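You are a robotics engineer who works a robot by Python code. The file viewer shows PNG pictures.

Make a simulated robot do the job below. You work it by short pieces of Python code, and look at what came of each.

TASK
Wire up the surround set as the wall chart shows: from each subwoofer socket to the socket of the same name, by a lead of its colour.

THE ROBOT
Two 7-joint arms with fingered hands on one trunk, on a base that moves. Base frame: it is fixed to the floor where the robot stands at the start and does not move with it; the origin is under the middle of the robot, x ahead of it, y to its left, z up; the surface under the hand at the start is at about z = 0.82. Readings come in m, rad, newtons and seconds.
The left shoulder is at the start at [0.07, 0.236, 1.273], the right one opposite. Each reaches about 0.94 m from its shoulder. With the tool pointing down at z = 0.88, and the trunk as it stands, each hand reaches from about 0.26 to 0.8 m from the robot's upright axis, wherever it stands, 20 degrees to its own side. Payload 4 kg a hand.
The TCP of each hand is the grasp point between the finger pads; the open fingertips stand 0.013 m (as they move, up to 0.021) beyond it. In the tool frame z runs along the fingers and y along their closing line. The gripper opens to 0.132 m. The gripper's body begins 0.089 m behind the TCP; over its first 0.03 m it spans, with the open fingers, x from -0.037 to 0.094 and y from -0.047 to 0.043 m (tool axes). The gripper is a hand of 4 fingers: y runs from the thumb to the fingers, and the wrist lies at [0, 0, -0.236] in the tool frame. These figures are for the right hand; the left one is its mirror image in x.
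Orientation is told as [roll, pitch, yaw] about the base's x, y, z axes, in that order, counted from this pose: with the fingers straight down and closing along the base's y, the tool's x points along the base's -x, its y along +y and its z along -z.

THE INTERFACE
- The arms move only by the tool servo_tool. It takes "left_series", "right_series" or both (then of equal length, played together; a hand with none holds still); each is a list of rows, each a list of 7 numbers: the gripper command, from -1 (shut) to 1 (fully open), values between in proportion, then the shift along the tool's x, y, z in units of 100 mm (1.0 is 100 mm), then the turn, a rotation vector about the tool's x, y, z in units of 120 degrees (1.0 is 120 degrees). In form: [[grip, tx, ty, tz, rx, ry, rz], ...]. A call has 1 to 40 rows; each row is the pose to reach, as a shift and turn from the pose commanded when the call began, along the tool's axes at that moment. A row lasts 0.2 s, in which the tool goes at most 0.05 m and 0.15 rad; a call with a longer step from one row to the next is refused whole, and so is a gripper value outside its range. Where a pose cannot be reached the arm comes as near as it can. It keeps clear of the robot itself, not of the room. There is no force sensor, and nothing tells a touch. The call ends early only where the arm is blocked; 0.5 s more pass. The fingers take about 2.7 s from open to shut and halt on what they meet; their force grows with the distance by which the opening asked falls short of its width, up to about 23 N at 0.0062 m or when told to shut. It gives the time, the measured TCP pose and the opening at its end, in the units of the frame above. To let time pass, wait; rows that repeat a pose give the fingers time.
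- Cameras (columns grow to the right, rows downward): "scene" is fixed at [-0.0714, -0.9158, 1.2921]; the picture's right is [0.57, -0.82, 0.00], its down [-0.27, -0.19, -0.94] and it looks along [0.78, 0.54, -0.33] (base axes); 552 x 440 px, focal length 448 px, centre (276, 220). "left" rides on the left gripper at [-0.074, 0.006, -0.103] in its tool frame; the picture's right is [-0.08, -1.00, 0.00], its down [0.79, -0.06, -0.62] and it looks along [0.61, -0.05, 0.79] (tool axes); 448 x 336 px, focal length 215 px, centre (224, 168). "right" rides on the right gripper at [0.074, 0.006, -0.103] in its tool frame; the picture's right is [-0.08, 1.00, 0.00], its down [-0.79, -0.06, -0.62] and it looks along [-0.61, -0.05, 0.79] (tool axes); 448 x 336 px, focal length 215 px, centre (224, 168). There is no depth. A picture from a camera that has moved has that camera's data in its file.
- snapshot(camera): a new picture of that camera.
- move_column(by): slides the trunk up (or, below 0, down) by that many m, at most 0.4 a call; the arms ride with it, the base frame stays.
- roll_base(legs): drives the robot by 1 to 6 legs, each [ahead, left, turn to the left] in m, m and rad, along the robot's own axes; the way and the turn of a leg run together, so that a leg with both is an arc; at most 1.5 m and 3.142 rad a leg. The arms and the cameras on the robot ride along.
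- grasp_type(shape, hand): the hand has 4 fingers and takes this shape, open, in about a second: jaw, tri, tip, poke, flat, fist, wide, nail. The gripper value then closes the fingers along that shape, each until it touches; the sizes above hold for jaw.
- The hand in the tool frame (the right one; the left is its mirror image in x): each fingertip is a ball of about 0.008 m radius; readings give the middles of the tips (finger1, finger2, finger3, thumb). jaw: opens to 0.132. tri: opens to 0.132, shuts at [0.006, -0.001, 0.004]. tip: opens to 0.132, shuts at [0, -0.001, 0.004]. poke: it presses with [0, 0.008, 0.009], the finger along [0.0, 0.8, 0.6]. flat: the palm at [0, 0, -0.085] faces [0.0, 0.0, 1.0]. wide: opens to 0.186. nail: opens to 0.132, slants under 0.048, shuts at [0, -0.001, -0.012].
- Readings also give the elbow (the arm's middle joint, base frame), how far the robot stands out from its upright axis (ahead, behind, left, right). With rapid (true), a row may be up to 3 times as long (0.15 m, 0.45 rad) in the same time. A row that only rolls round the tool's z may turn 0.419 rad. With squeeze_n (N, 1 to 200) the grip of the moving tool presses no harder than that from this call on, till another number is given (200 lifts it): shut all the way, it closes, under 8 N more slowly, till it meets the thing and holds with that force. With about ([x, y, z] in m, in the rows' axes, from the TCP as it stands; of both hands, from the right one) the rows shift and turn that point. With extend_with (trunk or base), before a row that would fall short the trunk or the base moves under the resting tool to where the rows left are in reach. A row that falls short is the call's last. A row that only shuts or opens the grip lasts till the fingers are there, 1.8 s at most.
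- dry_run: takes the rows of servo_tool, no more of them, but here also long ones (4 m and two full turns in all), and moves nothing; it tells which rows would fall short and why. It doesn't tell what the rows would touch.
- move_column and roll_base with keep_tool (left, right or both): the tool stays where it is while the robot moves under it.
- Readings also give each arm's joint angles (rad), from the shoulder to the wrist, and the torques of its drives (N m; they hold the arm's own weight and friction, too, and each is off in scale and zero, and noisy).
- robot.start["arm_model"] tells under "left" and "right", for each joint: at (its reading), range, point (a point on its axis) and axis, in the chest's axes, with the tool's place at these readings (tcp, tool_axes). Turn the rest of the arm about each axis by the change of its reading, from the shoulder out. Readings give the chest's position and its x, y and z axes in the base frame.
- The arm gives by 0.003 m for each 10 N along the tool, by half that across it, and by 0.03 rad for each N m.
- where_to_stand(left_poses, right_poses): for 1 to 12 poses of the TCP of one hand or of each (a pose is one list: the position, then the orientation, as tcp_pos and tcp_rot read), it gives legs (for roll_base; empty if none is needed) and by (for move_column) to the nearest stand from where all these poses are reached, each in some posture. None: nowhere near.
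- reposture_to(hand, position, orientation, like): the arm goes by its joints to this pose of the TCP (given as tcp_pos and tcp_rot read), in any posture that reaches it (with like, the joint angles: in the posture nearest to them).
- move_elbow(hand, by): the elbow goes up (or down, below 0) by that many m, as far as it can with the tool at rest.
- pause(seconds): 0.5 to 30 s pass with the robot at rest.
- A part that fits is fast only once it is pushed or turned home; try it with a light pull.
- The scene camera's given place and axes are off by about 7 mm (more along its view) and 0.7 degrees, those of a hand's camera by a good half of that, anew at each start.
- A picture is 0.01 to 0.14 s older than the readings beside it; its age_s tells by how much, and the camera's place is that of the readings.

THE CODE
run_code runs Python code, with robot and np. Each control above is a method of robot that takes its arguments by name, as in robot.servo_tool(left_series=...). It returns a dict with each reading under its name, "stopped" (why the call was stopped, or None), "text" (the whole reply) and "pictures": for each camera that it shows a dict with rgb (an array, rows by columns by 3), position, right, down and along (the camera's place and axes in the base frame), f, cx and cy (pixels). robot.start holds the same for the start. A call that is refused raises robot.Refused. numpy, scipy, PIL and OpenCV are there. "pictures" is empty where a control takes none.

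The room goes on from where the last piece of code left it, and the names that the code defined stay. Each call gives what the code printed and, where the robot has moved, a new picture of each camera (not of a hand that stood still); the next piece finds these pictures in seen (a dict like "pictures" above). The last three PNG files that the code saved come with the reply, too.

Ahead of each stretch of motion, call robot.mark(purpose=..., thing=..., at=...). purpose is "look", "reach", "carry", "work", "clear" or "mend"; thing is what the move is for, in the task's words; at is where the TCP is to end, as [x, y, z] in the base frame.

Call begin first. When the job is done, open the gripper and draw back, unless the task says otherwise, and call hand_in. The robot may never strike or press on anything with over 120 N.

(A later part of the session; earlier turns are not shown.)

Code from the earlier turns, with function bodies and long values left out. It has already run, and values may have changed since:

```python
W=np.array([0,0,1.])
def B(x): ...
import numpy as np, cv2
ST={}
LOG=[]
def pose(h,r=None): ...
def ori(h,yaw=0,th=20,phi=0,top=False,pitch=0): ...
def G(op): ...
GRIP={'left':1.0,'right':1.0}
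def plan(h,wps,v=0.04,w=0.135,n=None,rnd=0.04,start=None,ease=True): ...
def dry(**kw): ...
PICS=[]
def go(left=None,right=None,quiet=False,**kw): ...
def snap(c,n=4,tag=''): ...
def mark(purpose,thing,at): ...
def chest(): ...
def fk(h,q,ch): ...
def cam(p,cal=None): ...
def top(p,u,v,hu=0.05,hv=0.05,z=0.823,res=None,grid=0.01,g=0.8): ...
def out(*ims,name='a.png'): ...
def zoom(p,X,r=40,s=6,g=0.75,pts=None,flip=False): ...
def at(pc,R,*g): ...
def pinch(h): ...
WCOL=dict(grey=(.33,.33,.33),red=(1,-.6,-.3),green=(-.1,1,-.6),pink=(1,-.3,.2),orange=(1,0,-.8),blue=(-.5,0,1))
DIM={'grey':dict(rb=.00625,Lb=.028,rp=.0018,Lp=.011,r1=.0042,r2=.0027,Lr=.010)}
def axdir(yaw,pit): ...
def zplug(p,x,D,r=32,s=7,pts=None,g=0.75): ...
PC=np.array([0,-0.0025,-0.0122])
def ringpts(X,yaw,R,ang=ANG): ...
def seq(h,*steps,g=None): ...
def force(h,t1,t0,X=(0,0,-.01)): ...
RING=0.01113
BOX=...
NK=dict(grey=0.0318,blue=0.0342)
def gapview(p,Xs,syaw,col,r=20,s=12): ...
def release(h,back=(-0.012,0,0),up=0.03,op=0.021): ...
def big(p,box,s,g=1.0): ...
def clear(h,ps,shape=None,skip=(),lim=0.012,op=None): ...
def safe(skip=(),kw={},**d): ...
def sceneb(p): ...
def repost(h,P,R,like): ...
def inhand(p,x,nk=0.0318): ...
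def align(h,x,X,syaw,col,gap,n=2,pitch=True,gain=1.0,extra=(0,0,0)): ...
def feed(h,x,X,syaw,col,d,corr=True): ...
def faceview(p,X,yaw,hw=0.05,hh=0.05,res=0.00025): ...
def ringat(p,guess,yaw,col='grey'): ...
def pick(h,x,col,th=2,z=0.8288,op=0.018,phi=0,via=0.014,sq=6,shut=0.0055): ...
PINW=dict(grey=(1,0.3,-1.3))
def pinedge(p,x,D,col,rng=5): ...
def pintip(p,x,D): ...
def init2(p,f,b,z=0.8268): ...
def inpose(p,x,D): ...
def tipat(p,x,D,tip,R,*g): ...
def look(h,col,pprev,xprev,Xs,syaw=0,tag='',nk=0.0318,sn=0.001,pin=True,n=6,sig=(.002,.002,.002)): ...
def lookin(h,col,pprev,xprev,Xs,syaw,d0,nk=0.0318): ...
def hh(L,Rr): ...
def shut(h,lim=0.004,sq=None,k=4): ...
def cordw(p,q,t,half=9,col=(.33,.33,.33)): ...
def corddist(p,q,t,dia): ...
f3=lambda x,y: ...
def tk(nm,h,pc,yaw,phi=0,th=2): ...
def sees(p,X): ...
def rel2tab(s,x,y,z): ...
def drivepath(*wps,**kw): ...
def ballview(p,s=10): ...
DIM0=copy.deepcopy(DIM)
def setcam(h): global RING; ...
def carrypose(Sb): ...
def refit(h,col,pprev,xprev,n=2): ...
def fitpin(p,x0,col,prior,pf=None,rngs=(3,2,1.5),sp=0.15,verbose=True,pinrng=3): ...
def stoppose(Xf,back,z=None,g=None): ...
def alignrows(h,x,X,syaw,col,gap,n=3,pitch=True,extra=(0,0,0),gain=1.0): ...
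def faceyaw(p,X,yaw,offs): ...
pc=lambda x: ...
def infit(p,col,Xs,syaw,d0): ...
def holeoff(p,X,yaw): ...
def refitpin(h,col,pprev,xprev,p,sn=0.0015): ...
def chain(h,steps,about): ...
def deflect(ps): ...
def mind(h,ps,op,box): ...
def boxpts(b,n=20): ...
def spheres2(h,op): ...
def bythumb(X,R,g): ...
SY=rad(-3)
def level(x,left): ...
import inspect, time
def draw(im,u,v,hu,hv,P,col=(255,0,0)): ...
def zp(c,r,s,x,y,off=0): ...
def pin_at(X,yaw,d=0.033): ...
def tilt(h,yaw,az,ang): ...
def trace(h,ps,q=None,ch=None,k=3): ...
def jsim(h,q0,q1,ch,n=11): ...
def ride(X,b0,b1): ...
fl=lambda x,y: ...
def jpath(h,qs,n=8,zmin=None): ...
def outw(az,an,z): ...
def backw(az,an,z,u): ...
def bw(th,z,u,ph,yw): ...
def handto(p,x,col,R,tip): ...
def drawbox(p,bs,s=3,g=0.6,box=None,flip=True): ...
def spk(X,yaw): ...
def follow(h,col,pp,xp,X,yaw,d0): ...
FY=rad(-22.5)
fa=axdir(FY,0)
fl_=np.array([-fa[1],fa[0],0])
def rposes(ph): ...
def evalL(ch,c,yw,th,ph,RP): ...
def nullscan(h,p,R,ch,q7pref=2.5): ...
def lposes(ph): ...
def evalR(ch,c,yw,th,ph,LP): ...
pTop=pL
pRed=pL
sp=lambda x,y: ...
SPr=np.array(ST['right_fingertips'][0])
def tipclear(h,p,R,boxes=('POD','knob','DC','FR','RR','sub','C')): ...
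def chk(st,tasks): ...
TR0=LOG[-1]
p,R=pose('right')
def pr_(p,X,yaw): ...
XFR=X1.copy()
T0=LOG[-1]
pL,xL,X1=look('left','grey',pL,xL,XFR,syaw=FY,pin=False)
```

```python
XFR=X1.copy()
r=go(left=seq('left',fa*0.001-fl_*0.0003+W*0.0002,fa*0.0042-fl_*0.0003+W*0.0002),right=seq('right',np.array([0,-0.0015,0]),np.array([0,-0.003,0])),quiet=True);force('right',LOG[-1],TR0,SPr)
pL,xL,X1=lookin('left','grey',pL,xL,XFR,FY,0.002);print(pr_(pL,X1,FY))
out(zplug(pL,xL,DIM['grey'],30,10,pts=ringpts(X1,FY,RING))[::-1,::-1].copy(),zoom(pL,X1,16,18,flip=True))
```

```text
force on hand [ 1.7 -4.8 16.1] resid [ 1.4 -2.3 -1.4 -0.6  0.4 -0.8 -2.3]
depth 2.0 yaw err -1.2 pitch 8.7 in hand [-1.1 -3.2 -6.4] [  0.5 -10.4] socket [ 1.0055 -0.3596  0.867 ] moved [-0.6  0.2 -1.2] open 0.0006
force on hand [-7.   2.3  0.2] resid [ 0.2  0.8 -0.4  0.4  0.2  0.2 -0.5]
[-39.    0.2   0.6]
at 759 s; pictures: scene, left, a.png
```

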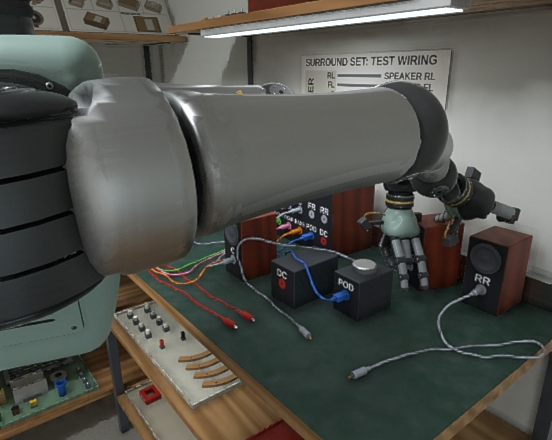

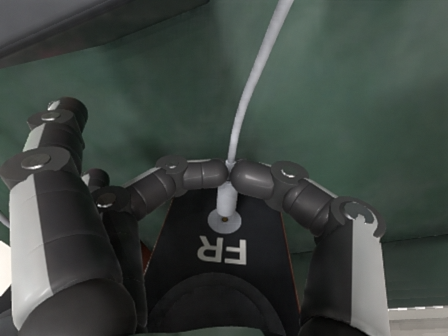

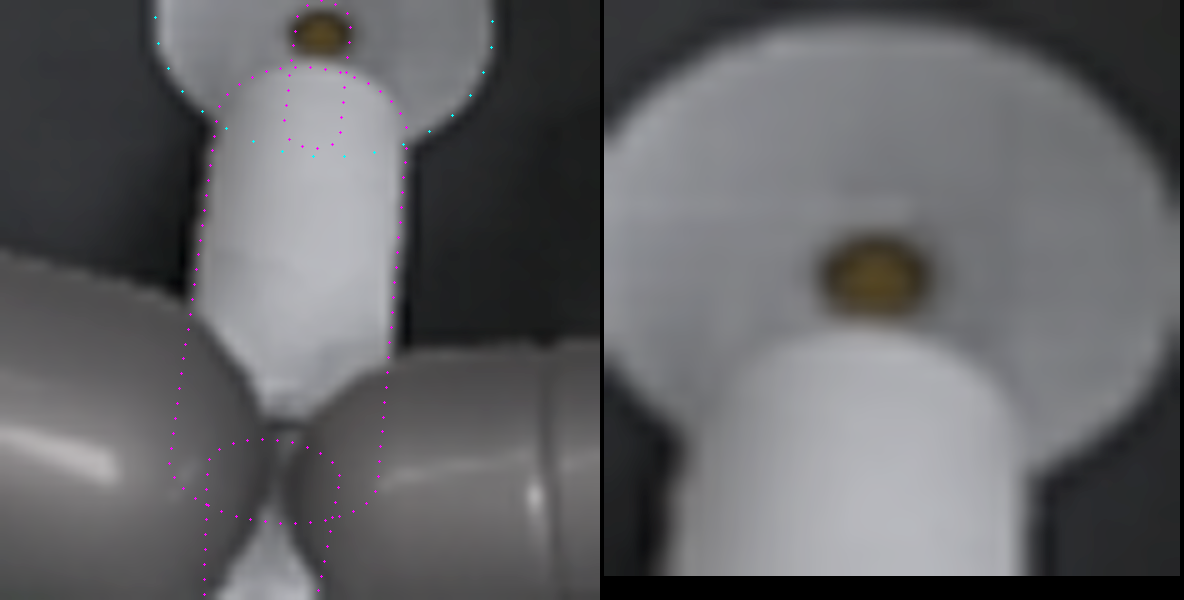

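```python
XFR=X1.copy();ab=pinch('left')
r=go(left=chain('left',[(W*0.0024+fa*0.0003-fl_*0.0003,-fl_*2.0),(W*0.0048+fa*0.0016-fl_*0.0006,-fl_*4.2),(W*0.0054+fa*0.0042-fl_*0.0007,-fl_*5)],ab),quiet=True);force('right',LOG[-1],TR0,SPr)
pL,xL,X1,y1=follow('left','grey',pL,xL,XFR,FY,0.005);print(pr_(pL,X1,FY))
out(zplug(pL,xL,DIM['grey'],30,10,pts=ringpts(X1,FY,RING))[::-1,::-1].copy(),zoom(pL,X1,16,18,flip=True))
```

```text
force on hand [ 1.1 -3.9 15.8] resid [ 0.4 -1.5  0.2 -1.1  0.3 -0.5 -2. ]
ring [ 1.0069 -0.3594  0.8672] yaw -22.3 moved [1.4 0.2 0.3]
depth 4.4 yaw err -0.4 pitch 0.9 in hand [ 0.4 -3.7 -5.5] [-1.4  1.9] socket [ 1.0069 -0.3594  0.8672] moved [ 0.  0. -0.] open 0.0005
force on hand [-4.9  3.4  0.1] resid [-0.3  0.7  2.5  2.2 -0.4 -1.7  0.3]
[-37.5  -0.6   5.8]
at 760 s; pictures: scene, left, a.png
```

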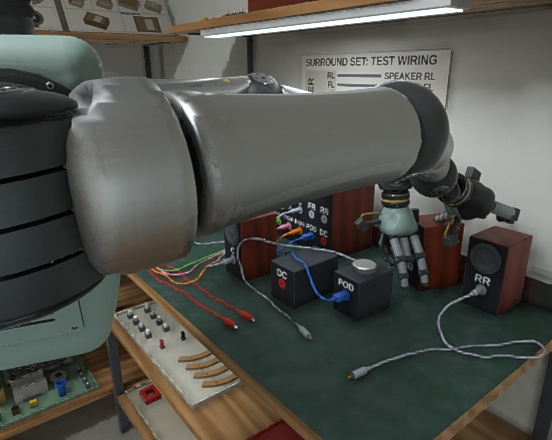

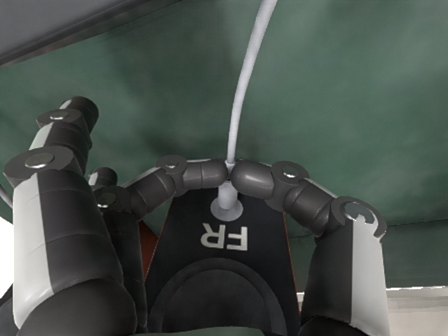

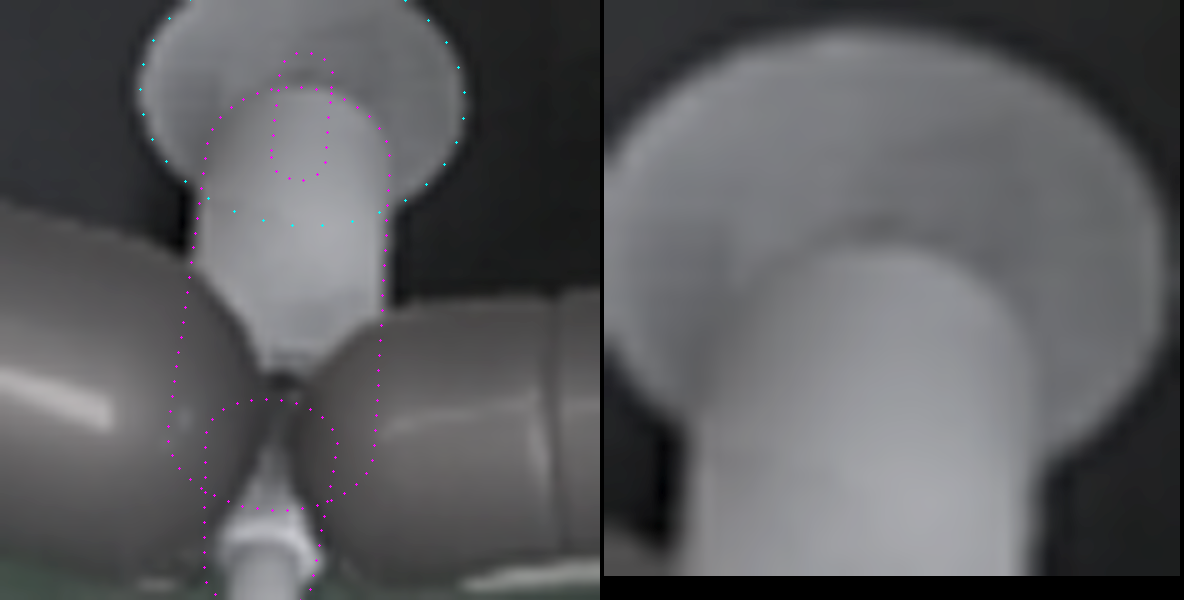

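```python
XFR=X1.copy();ab=pinch('left')
r=go(left=chain('left',[(fa*0.004-W*0.0002,-fl_*1.4),(fa*0.008-W*0.0004,-fl_*2.6),(fa*0.0118-W*0.0004,-fl_*3.2)],ab),quiet=True);force('right',LOG[-1],TR0,SPr)
pL,xL,X1,y1=follow('left','grey',pL,xL,XFR,FY,0.009);print(pr_(pL,X1,y1));infit(pL,'grey',X1,y1,0.009)
out(zplug(pL,xL,DIM['grey'],30,10,pts=ringpts(X1,y1,RING))[::-1,::-1].copy(),gapview(pL,X1,y1,'grey')[::-1,::-1].copy())
```

```text
force on hand [ 0.8 -4.2 16.5] resid [ 1.  -2.2 -0.4 -0.3 -0.  -1.1 -1.7]
ring [ 1.0054 -0.3597  0.8667] yaw -22.4 moved [-1.5 -0.4 -0.5]
depth 10.3 yaw err -0.3 pitch 1.5 in hand [-1.3 -2.8 -5.7] [-1.5  4.2] socket [ 1.0055 -0.3598  0.8667] moved [ 0.1 -0.  -0.1] open 0.0004
force on hand [-17.5   9.2   2.6] resid [-0.8  1.6  3.8  3.8 -0.6 -2.9 -1.1]
[-31.3   0.5   4.6]
541 depth 9.5 yaw -0.2 pitch -0.8 ring [ 1.0055 -0.3598  0.8667] pinch-ring [-31.3   0.5   4.6] hand yaw -23.9
at 761 s; pictures: scene, left, a.png
```

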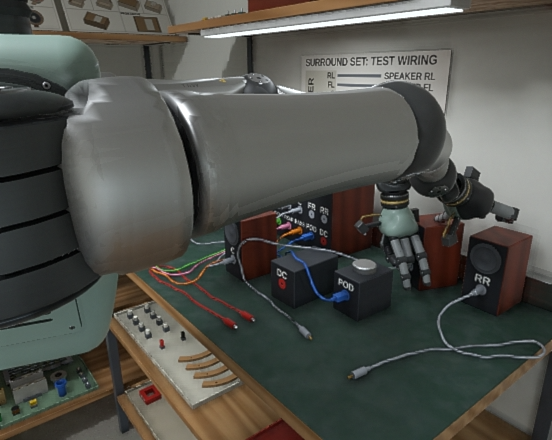

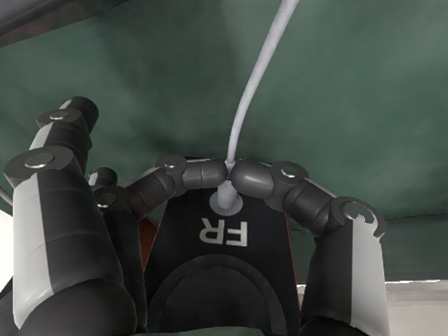

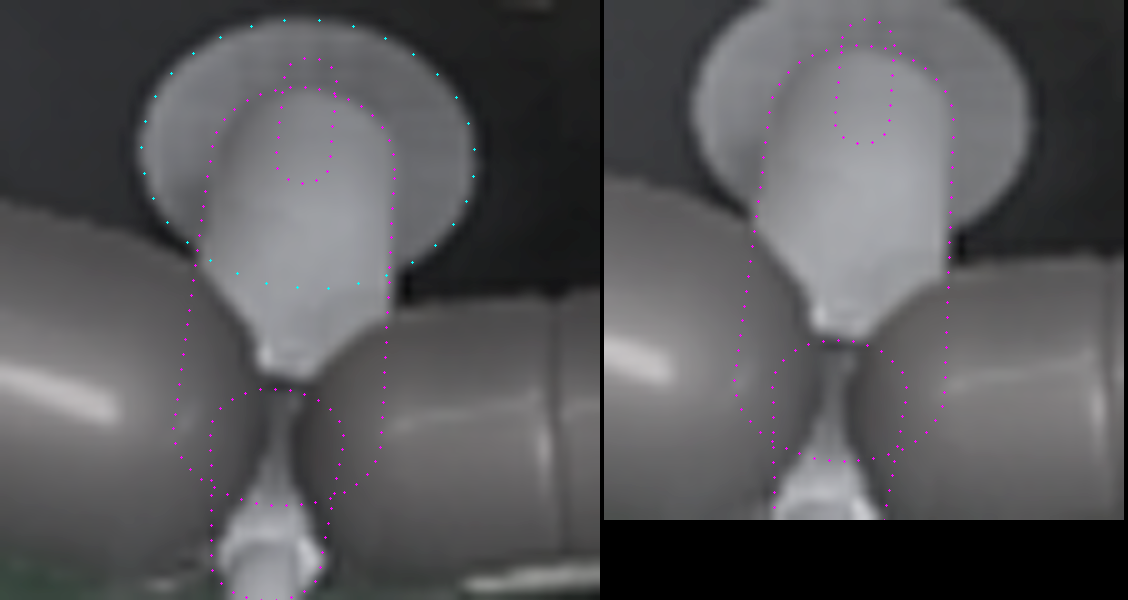

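```python
import inspect,time
p,R=pose('left');print(p.round(4),fa.round(3),np.degrees(y1),X1)
mark('work','grey plug in speaker FR (light pull)',p-fa*0.011)
go(left=seq('left',-fa*0.006,-fa*0.011))
force('left',LOG[-1],T0)
pL,xL,X1,y1=follow('left','grey',pL,xL,X1,y1,0.0097)
print(pr_(pL,X1,y1))
out(gapview(pL,X1,y1,'grey'))
```

```text
[ 0.977  -0.351   0.8602] [ 0.924 -0.383  0.   ] -22.410460551377668 [ 1.0055 -0.3598  0.8667]
t 762.3 rows 2 err mm [ 7.  -4.2  1.6] deg [-0.09 -0.34 -0.34]
left tcp [ 0.9739 -0.351   0.8618] z [ 0.071 -0.102 -0.992] y [-0.416 -0.907  0.064] open 0.0 q [ 1.64  0.42 -1.99  0.91 -1.16  0.3   0.44] elbow [ 0.71 -0.17  1.24]
force on hand [ 2.3  1.2 -2.3] resid [-1.8  2.6  5.8  4.6 -0.8 -3.2  0. ]
ring [ 1.0077 -0.3597  0.8668] yaw -22.7 moved [2.2 0.1 0.2]
depth 9.2 yaw err 2.0 pitch 1.1 in hand [ 2.4 -3.9 -4.6] [-3.9  4.8] socket [ 1.0077 -0.3596  0.8669] moved [-0.  0.  0.] open 0.0
force on hand [ 2.7  0.9 -2.6] resid [-2.   2.6  5.8  4.5 -0.7 -3.1  1. ]
[-34.1  -0.8   4.6]
at 762 s; pictures: scene, a.png
```

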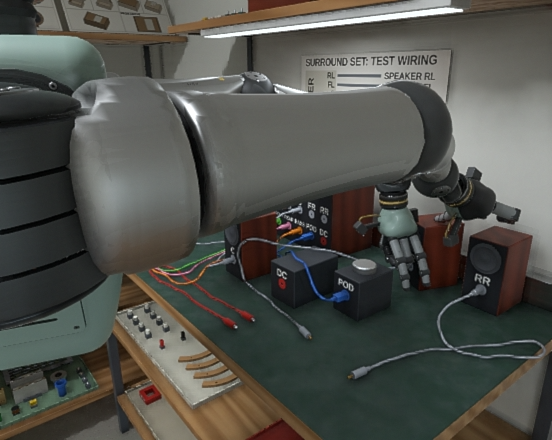

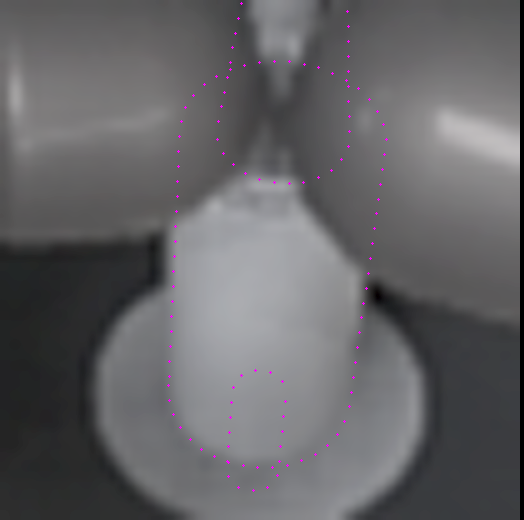

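```python
go(left=seq('left',-fa*0.0035))
force('left',LOG[-1],T0)
pL,xL,X1,y1=follow('left','grey',pL,xL,X1,y1,0.0095)
print(pr_(pL,X1,y1))
out(gapview(pL,X1,y1,'grey'))
```

```text
t 763.0 rows 1 err mm [-0.9 -0.3 -1.5] deg [-0.1   0.05  0.1 ]
left tcp [ 0.9697 -0.35    0.8603] z [ 0.07  -0.104 -0.992] y [-0.414 -0.908  0.066] open 0.0 q [ 1.65  0.43 -1.99  0.93 -1.16  0.29  0.45] elbow [ 0.71 -0.17  1.24]
force on hand [ 2.2  1.4 -1.5] resid [-1.9  1.3  5.2  3.  -1.  -2.9 -0.6]
ring [ 1.0057 -0.3587  0.8675] yaw -22.4 moved [-2.   1.   0.7]
depth 6.1 yaw err 1.0 pitch 0.5 in hand [ 1.5 -4.8 -7.1] [-3.1  5.4] socket [ 1.0057 -0.3587  0.8675] moved [-0.  0.  0.] open 0.0
force on hand [ 2.5  1.2 -1.7] resid [-2.1  1.2  5.2  2.8 -0.9 -2.7  0.5]
[-38.1  -1.1   5. ]
at 763 s; pictures: scene, left, a.png
```

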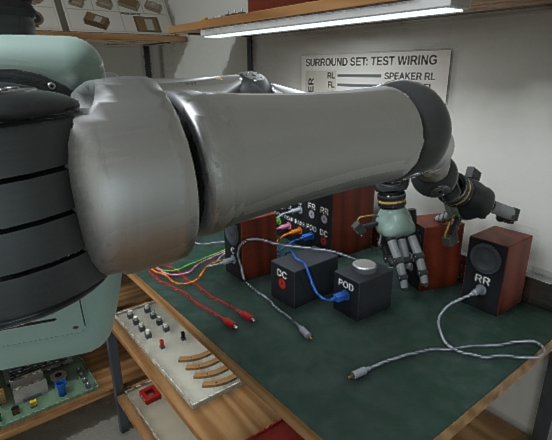

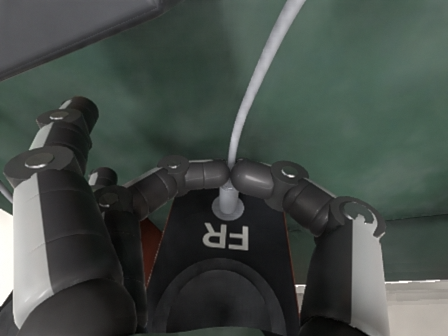

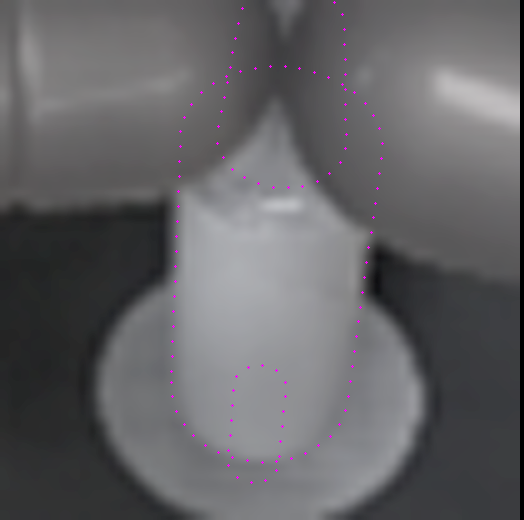

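```python
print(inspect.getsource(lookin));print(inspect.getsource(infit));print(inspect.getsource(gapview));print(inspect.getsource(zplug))
print(DIM['grey'],DIM0['grey'],NK,WCOL,PINW)
out(zoom(pL,X1-fa*0.012,r=32,s=10))
```

```text
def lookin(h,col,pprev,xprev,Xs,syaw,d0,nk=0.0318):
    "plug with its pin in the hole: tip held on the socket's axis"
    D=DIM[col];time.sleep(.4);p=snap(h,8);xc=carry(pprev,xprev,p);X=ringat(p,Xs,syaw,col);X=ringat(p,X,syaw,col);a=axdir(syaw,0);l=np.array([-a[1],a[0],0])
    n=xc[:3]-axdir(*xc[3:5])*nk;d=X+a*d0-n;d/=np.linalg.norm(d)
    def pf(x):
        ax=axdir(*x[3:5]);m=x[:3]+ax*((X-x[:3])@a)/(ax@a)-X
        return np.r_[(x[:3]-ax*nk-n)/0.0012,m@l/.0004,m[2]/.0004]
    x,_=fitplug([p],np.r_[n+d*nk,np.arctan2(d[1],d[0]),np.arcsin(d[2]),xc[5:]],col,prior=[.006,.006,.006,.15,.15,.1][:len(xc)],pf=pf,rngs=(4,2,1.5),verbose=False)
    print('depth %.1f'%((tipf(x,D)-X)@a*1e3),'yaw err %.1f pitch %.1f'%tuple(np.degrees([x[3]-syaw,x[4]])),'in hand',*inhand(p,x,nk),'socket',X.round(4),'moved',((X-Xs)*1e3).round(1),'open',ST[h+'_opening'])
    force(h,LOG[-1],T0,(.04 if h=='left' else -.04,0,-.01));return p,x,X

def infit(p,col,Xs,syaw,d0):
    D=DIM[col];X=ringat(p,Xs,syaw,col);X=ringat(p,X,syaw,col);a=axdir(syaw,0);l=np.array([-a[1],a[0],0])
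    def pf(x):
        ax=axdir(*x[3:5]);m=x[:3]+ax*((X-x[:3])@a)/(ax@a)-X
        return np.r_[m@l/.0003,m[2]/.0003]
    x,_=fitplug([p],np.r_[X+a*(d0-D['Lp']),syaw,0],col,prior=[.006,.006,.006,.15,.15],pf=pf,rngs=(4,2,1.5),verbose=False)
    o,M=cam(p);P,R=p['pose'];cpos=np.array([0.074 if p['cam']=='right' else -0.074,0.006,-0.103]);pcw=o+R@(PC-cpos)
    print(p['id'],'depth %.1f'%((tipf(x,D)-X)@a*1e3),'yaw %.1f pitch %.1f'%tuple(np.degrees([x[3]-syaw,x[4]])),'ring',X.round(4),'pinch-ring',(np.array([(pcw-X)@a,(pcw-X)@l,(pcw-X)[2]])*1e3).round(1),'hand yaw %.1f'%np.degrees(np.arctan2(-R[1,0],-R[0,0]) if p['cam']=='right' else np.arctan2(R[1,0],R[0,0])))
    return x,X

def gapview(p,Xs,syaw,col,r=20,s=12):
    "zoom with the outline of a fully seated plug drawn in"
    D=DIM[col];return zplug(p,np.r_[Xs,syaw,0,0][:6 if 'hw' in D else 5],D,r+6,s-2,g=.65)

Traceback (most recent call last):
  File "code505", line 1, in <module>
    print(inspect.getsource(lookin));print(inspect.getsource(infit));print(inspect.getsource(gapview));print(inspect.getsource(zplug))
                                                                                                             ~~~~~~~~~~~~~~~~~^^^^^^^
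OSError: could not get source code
at 763 s; pictures: none, as the robot has not moved
```

```python
print(DIM['grey'],DIM0['grey'],NK,WCOL,PINW)
x_,X_=infit(pL,'grey',X1,y1,0.0097)
out(zoom(pL,X1-fa*0.012,r=28,s=10))
```

```text
{'rb': 0.0061, 'Lb': 0.0252, 'rp': 0.0018, 'Lp': 0.01, 'r1': 0.0039, 'r2': 0.003, 'Lr': 0.01, 'Lq': 0.01085} {'rb': 0.0061, 'Lb': 0.0252, 'rp': 0.0018, 'Lp': 0.01, 'r1': 0.0039, 'r2': 0.003, 'Lr': 0.01, 'Lq': 0.01085} {'grey': 0.0318, 'blue': 0.033, 'orange': 0.0318, 'green': 0.0318, 'pink': 0.0318} {'grey': (0.33, 0.33, 0.33), 'red': (1, -0.6, -0.3), 'green': (-0.1, 1, -0.6), 'pink': (1, -0.3, 0.2), 'orange': (1, 0, -0.8), 'blue': (-0.5, 0, 1)} {'grey': (1, 0.3, -1.3), 'orange': (-0.15, 0, 1.5), 'green': (0.9, -0.2, 0.3), 'pink': (0.2, 0.8, 0.0)}
545 depth 9.9 yaw 1.5 pitch 3.2 ring [ 1.0057 -0.3587  0.8675] pinch-ring [-38.1  -1.1   5. ] hand yaw -24.1
at 763 s; pictures: a.png
```

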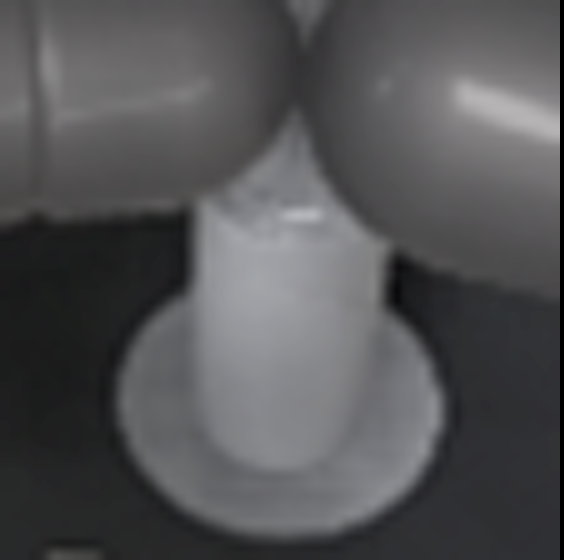

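```python
L=release('left',back=(0,0,0),up=0.06)
p,R=pose('right');n=len(L)
Rr=[(p,R,GRIP['right'])]+plan('right',[(p+np.array([-0.01,-0.01,0.065]),R)],n=n-1)
print(n,len(Rr),hh(L,Rr));print(clear('left',L),clear('right',Rr))
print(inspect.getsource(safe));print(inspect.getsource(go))
```

```text
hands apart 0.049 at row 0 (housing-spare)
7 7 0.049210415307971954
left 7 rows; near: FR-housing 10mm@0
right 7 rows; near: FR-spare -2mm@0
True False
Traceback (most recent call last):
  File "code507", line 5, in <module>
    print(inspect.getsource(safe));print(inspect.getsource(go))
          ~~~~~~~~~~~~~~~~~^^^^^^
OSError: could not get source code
at 763 s; pictures: none, as the robot has not moved
```

```python
mark('clear','grey plug in speaker FR',L[-1][0])
go(left=L,right=Rr)
pl=snap('left',6);out(zoom(pl,X1-fa*0.012,r=40,s=7),sceneb() if False else zoom(snap('scene',6),np.array([0.65,-0.33,0.83]),r=90,s=4))
```

```text
t 765.8 rows 7 err mm [-0.3  0.7 -1.3] deg [-0.  0. -0.]
left tcp [ 0.9652 -0.3431  0.9185] z [ 0.07  -0.104 -0.992] y [-0.414 -0.908  0.066] open 0.0197 q [ 1.74  0.48 -1.95  1.01 -1.26  0.3   0.45] elbow [ 0.7  -0.15  1.27]
t 765.8 rows 7 err mm [-3.1  6.6 -8.5] deg [-3.05  0.25  0.52]
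right tcp [ 1.0604 -0.5023  1.0562] z [ 0.865 -0.089 -0.494] y [ 0.002  0.985 -0.174] open 0.0209 q [ 1.75 -0.19 -1.97  0.85 -0.67 -0.41  0.64] elbow [ 0.56 -0.64  1.27]
at 766 s; pictures: scene, right, left, a.png
```

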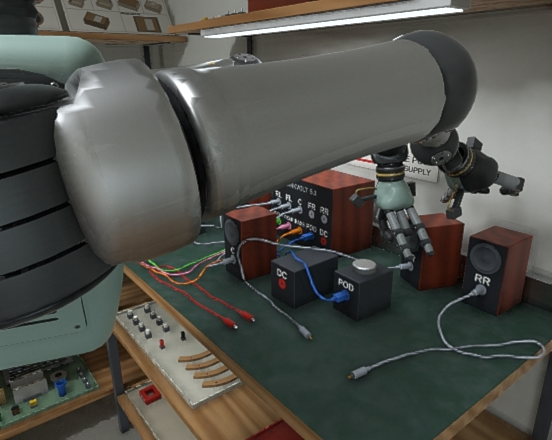

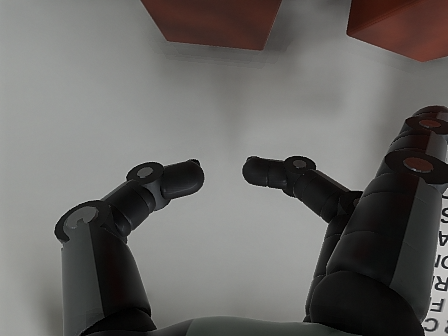

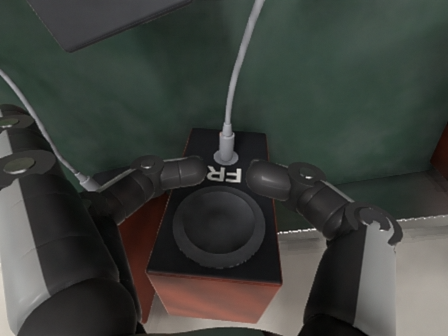

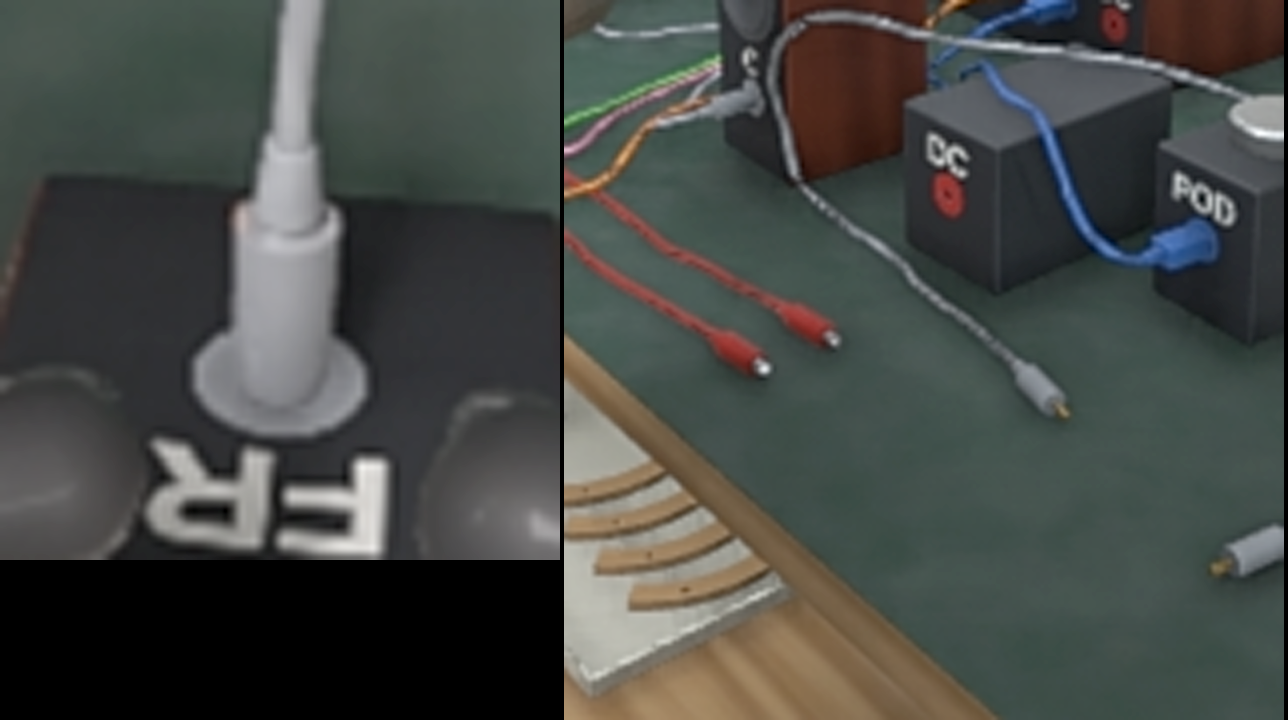

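```python
print(pTop['id'],pRed['id'],cam(pTop)[0].round(3),cam(pRed)[0].round(3))
for k,v in BOX.items(): print(k,np.round(v,3) if not isinstance(v,(tuple,list,dict)) else v)
out(top(pTop,0.68,-0.12,0.2,0.32,grid=0.05,res=0.0007),name='a.png')
ps=snap('scene',8);out(big(ps,(120,180,400,390),4)[::-1,::-1].copy(),name='b.png')
out(pTop['rgb'][::-1,::-1].copy(),pRed['rgb'][::-1,::-1].copy(),name='c.png')
```

```text
511 513 [ 0.626 -0.18   1.138] [ 0.614 -0.217  0.941]
sub (1.0481, -0.0305, 0.151, 0.258, 0.189, -3)
C (0.774, -0.075, 0.097, 0.076, 0.147, -1.5)
DC (0.796, -0.243, 0.129, 0.072, 0.084, 0)
POD (0.845, -0.364, 0.097, 0.068, 0.084, 0)
knob (0.845, -0.364, 0.05, 0.05, 0.102, 0)
FR (1.0575, -0.381, 0.097, 0.076, 0.147, -22.5)
RR (np.float64(1.0708185550992266), np.float64(-0.5229866799177352), 0.097, 0.076, 0.147, -0.5)
FL (1.076, 0.339, 0.097, 0.076, 0.15, 0)
RL (1.079, 0.452, 0.097, 0.076, 0.15, 0)
player (0.7465, 0.2985, 0.122, 0.156, 0.084, 10.3)
wall (1.2, 0, 0.1, 3, 0.6, 0)
at 766 s; pictures: a.png, b.png, c.png
```

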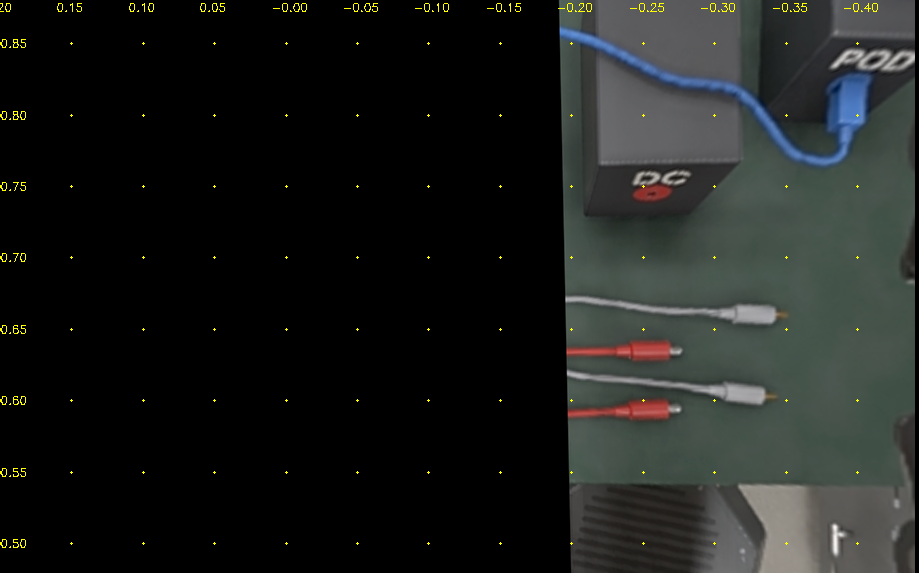

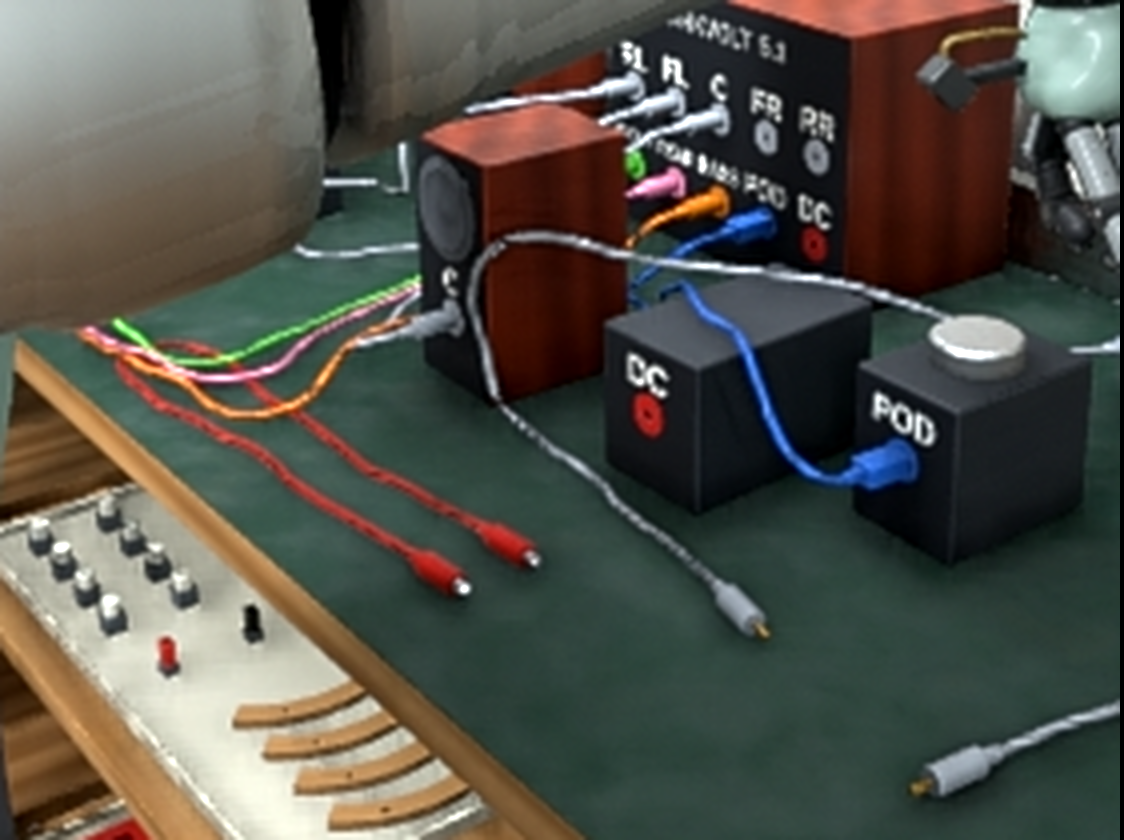

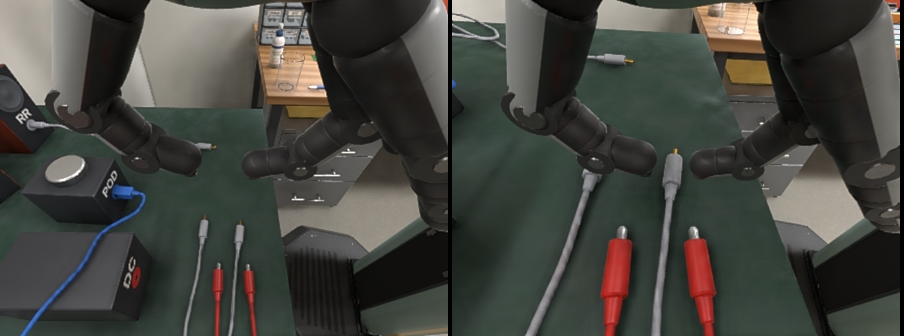

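```python
import glob,re
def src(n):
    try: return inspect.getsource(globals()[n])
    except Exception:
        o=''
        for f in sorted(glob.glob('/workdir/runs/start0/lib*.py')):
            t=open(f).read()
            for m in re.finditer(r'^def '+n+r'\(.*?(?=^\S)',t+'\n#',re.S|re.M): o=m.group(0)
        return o
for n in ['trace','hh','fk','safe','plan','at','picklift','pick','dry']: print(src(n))
```

```text
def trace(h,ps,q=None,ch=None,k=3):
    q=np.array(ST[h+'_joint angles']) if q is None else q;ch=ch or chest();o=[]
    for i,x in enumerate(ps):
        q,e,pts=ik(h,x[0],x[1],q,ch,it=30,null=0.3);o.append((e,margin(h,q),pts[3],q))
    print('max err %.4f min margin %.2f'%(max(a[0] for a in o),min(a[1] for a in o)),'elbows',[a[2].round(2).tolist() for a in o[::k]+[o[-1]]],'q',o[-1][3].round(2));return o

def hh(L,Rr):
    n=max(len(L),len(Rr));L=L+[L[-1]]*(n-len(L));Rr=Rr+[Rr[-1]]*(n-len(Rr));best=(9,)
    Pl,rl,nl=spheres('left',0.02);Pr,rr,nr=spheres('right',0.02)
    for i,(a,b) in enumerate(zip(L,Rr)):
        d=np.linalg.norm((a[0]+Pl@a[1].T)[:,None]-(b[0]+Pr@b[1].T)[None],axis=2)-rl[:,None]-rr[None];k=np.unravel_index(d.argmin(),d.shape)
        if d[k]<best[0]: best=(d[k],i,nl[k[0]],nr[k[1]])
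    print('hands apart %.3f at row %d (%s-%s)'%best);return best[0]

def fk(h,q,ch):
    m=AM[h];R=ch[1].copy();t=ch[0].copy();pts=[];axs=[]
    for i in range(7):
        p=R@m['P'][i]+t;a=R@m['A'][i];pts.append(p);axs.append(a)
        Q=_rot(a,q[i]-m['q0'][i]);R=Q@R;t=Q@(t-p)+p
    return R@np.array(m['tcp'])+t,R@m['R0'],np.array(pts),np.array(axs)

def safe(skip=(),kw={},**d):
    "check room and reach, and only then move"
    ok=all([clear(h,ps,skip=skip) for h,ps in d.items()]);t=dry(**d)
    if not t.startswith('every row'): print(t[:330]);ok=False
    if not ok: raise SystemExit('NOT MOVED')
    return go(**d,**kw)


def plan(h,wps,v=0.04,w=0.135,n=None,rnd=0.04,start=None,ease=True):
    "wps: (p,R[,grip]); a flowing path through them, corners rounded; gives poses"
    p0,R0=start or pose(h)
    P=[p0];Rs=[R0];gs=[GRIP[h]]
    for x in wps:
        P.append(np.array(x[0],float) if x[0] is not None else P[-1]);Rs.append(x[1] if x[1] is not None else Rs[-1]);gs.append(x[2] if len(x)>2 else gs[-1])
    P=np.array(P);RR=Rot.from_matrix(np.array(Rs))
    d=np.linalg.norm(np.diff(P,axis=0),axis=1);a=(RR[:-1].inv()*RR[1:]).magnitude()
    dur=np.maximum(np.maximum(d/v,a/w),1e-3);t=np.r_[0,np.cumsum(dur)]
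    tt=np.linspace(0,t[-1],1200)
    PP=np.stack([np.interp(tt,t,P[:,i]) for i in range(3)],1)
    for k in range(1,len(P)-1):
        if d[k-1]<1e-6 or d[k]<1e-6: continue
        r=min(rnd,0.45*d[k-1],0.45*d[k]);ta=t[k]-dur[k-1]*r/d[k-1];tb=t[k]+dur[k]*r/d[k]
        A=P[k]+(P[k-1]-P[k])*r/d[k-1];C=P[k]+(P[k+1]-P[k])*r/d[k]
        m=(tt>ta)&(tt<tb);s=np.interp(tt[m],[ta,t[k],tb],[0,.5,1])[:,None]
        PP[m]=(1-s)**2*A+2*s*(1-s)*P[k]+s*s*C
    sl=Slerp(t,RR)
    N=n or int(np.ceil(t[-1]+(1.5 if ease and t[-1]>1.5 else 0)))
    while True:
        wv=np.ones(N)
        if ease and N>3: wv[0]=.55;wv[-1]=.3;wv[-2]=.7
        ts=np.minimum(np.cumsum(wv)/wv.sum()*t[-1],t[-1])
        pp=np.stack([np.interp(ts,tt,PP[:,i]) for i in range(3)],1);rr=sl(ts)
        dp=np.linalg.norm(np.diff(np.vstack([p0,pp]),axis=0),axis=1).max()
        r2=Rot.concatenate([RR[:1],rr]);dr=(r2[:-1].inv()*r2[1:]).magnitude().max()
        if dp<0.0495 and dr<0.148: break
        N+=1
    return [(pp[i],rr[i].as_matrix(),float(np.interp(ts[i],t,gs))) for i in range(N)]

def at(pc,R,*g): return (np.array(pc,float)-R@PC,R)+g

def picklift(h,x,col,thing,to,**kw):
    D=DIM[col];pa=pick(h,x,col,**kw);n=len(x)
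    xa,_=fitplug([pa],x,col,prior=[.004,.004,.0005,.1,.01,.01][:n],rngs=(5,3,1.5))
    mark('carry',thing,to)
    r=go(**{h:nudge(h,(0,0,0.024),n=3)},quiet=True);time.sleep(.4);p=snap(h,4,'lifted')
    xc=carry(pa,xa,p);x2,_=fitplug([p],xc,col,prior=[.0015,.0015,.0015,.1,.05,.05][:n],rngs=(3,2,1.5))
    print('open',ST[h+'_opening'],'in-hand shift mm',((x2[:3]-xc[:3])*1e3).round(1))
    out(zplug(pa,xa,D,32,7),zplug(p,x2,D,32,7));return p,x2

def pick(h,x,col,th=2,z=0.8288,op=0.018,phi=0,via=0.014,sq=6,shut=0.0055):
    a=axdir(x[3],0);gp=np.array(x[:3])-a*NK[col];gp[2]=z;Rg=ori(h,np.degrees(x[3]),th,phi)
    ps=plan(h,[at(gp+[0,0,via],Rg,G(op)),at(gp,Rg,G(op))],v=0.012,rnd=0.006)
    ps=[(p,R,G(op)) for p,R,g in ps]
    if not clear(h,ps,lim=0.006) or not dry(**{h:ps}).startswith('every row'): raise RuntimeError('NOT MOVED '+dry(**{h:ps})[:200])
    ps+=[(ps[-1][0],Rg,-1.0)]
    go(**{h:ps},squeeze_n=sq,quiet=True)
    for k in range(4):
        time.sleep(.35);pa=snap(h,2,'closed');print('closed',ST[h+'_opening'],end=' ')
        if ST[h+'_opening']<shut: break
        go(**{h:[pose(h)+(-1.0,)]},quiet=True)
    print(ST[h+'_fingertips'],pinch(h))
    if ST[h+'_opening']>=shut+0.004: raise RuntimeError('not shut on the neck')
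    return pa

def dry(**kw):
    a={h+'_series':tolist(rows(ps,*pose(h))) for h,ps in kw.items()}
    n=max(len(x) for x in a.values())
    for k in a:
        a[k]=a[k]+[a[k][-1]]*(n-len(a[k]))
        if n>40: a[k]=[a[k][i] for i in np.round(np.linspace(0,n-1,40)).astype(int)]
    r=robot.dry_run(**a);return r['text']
at 766 s; pictures: none, as the robot has not moved
```

```python
import io,contextlib
def quiet(f,*a,**k):
    with contextlib.redirect_stdout(io.StringIO()): return f(*a,**k)
def segd(A,Bq,C,D_):
    s=np.linspace(0,1,25)[:,None];P=A+(Bq-A)*s;Q=C+(D_-C)*s;return np.linalg.norm(P[:,None]-Q[None],axis=2).min()
ch=chest();SC=np.array([0.2,-0.897,1.29])
# left at the g5 pick
gL=at((0.72,-0.503,0.8288),ori('left',-185,5,3))
pl_=plan('left',[at((0.64,-0.25,0.95),ori('left',-90,5,3)),gL]);o=quiet(trace,'left',pl_);qg=o[-1][3];ptsL=fk('left',qg,ch)[2];print(o[-1][0],o[-1][1],ptsL[[3,5]].round(2))
for P,yaw,th in [((0.70,-0.68,1.05),0,0),((0.95,-0.70,1.10),0,60),((0.90,-0.72,1.08),0,45),((0.85,-0.72,1.06),0,30),((0.95,-0.66,1.08),0,55),((0.85,-0.76,1.06),-15,30),((0.8,-0.76,1.06),-25,20)]:
    g=(np.array(P),ori('right',yaw,th,0));ps_=plan('right',[g]);o=quiet(trace,'right',ps_);q=o[-1][3];pts=fk('right',q,ch)[2]
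    print(P,yaw,th,'err %.3f marg %.2f'%(max(a[0] for a in o),min(a[1] for a in o)),'elbow',pts[3].round(2),'wrist',pts[5].round(2),'forearms %.2f'%segd(pts[3],pts[5],ptsL[3],ptsL[5]),'hh %.3f'%quiet(hh,[gL,(gL[0]+[0,0,.15],gL[1])],[g]),'cam %.2f'%min(segd(pts[1],pts[3],SC,SC),segd(pts[3],pts[5],SC,SC)),dry(right=ps_)[:20])
```

```text
4.8861605208725995e-05 0.280257934004696 [[ 0.7  -0.26  1.24]
 [ 0.74 -0.51  1.05]]
(0.7, -0.68, 1.05) 0 0 err 0.000 marg 0.22 elbow [ 0.44 -0.82  1.41] wrist [ 0.7  -0.68  1.29] forearms 0.29 hh 0.017 cam 0.22 every row is in reac
(0.95, -0.7, 1.1) 0 60 err 0.000 marg 0.36 elbow [ 0.46 -0.88  1.17] wrist [ 0.75 -0.7   1.22] forearms 0.25 hh 0.103 cam 0.22 every row is in reac
(0.9, -0.72, 1.08) 0 45 err 0.000 marg 0.35 elbow [ 0.45 -0.88  1.27] wrist [ 0.73 -0.72  1.25] forearms 0.28 hh 0.107 cam 0.20 every row is in reac
(0.85, -0.72, 1.06) 0 30 err 0.000 marg 0.32 elbow [ 0.45 -0.87  1.33] wrist [ 0.73 -0.72  1.26] forearms 0.30 hh 0.085 cam 0.20 every row is in reac
(0.95, -0.66, 1.08) 0 55 err 0.000 marg 0.36 elbow [ 0.48 -0.85  1.19] wrist [ 0.76 -0.66  1.22] forearms 0.22 hh 0.063 cam 0.23 every row is in reac
(0.85, -0.76, 1.06) -15 30 err 0.000 marg 0.27 elbow [ 0.45 -0.86  1.34] wrist [ 0.74 -0.73  1.26] forearms 0.30 hh 0.130 cam 0.20 every row is in reac
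(0.8, -0.76, 1.06) -25 20 err 0.000 marg 0.21 elbow [ 0.45 -0.84  1.38] wrist [ 0.73 -0.73  1.28] forearms 0.31 hh 0.115 cam 0.21 every row is in reac
at 766 s; pictures: scene
```

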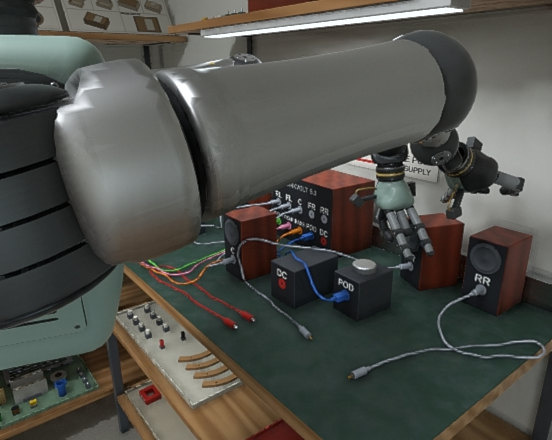

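```python
pc=pinch('left');p,R=pose('left')
L=plan('left',[(p+np.array([-0.012,0.005,0.065]),R,G(0.02)),at((0.655,-0.205,1.01),ori('left',-85,5,3),G(0.018))],rnd=0.05)
Rr=plan('right',[(np.array([0.78,-0.74,1.06]),ori('right',-20,12,0))],n=len(L))
if len(Rr)>len(L): L=plan('left',[(p+np.array([-0.012,0.005,0.065]),R,G(0.02)),at((0.655,-0.205,1.01),ori('left',-85,5,3),G(0.018))],rnd=0.05,n=len(Rr))
print(len(L),len(Rr));o=trace('left',L);o=trace('right',Rr)
if hh(L,Rr)>0.035:
    mark('reach','red lead',L[-1][0]);safe(left=L,right=Rr)
    pA=snap('left',8);sA=snap('scene',8);out(big(pA,(0,0,448,336),2.5),name='a.png');out(big(sA,(120,180,400,390),4)[::-1,::-1].copy(),name='b.png')
```

```text
12 12
max err 0.0001 min margin 0.00 elbows [[0.7, -0.15, 1.28], [0.68, -0.07, 1.33], [0.63, 0.01, 1.33], [0.59, 0.07, 1.31], [0.57, 0.09, 1.3]] q [ 2.29  1.24 -2.05  2.41 -1.46  0.35 -0.03]
max err 0.0001 min margin 0.21 elbows [[0.56, -0.68, 1.23], [0.55, -0.74, 1.24], [0.51, -0.78, 1.35], [0.47, -0.82, 1.38], [0.45, -0.83, 1.39]] q [ 2.14  0.43 -2.07  1.48 -1.26  0.35  1.07]
hands apart 0.048 at row 1 (spare-spare)
left 12 rows; near: 
right 12 rows; near: 
t 769.3 rows 12 err mm [ 0.9 -1.   0.4] deg [-0.29  0.11  0.39]
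left tcp [ 0.6528 -0.2073  0.9984] z [-0.046 -0.097 -0.994] y [-0.994 -0.094  0.055] open 0.0184 q [ 2.38  1.24 -2.13  2.41 -1.44  0.37 -0.03] elbow [0.56 0.09 1.31]
t 769.3 rows 12 err mm [ 0.3 -2.1 -0.9] deg [-0.1   0.06  0.14]
right tcp [ 0.7803 -0.7421  1.0591] z [ 0.194 -0.072 -0.978] y [ 0.34   0.94  -0.002] open 0.0209 q [ 2.15  0.43 -2.07  1.49 -1.26  0.35  1.07] elbow [ 0.45 -0.83  1.39]
at 769 s; pictures: scene, right, left, a.png, b.png
```

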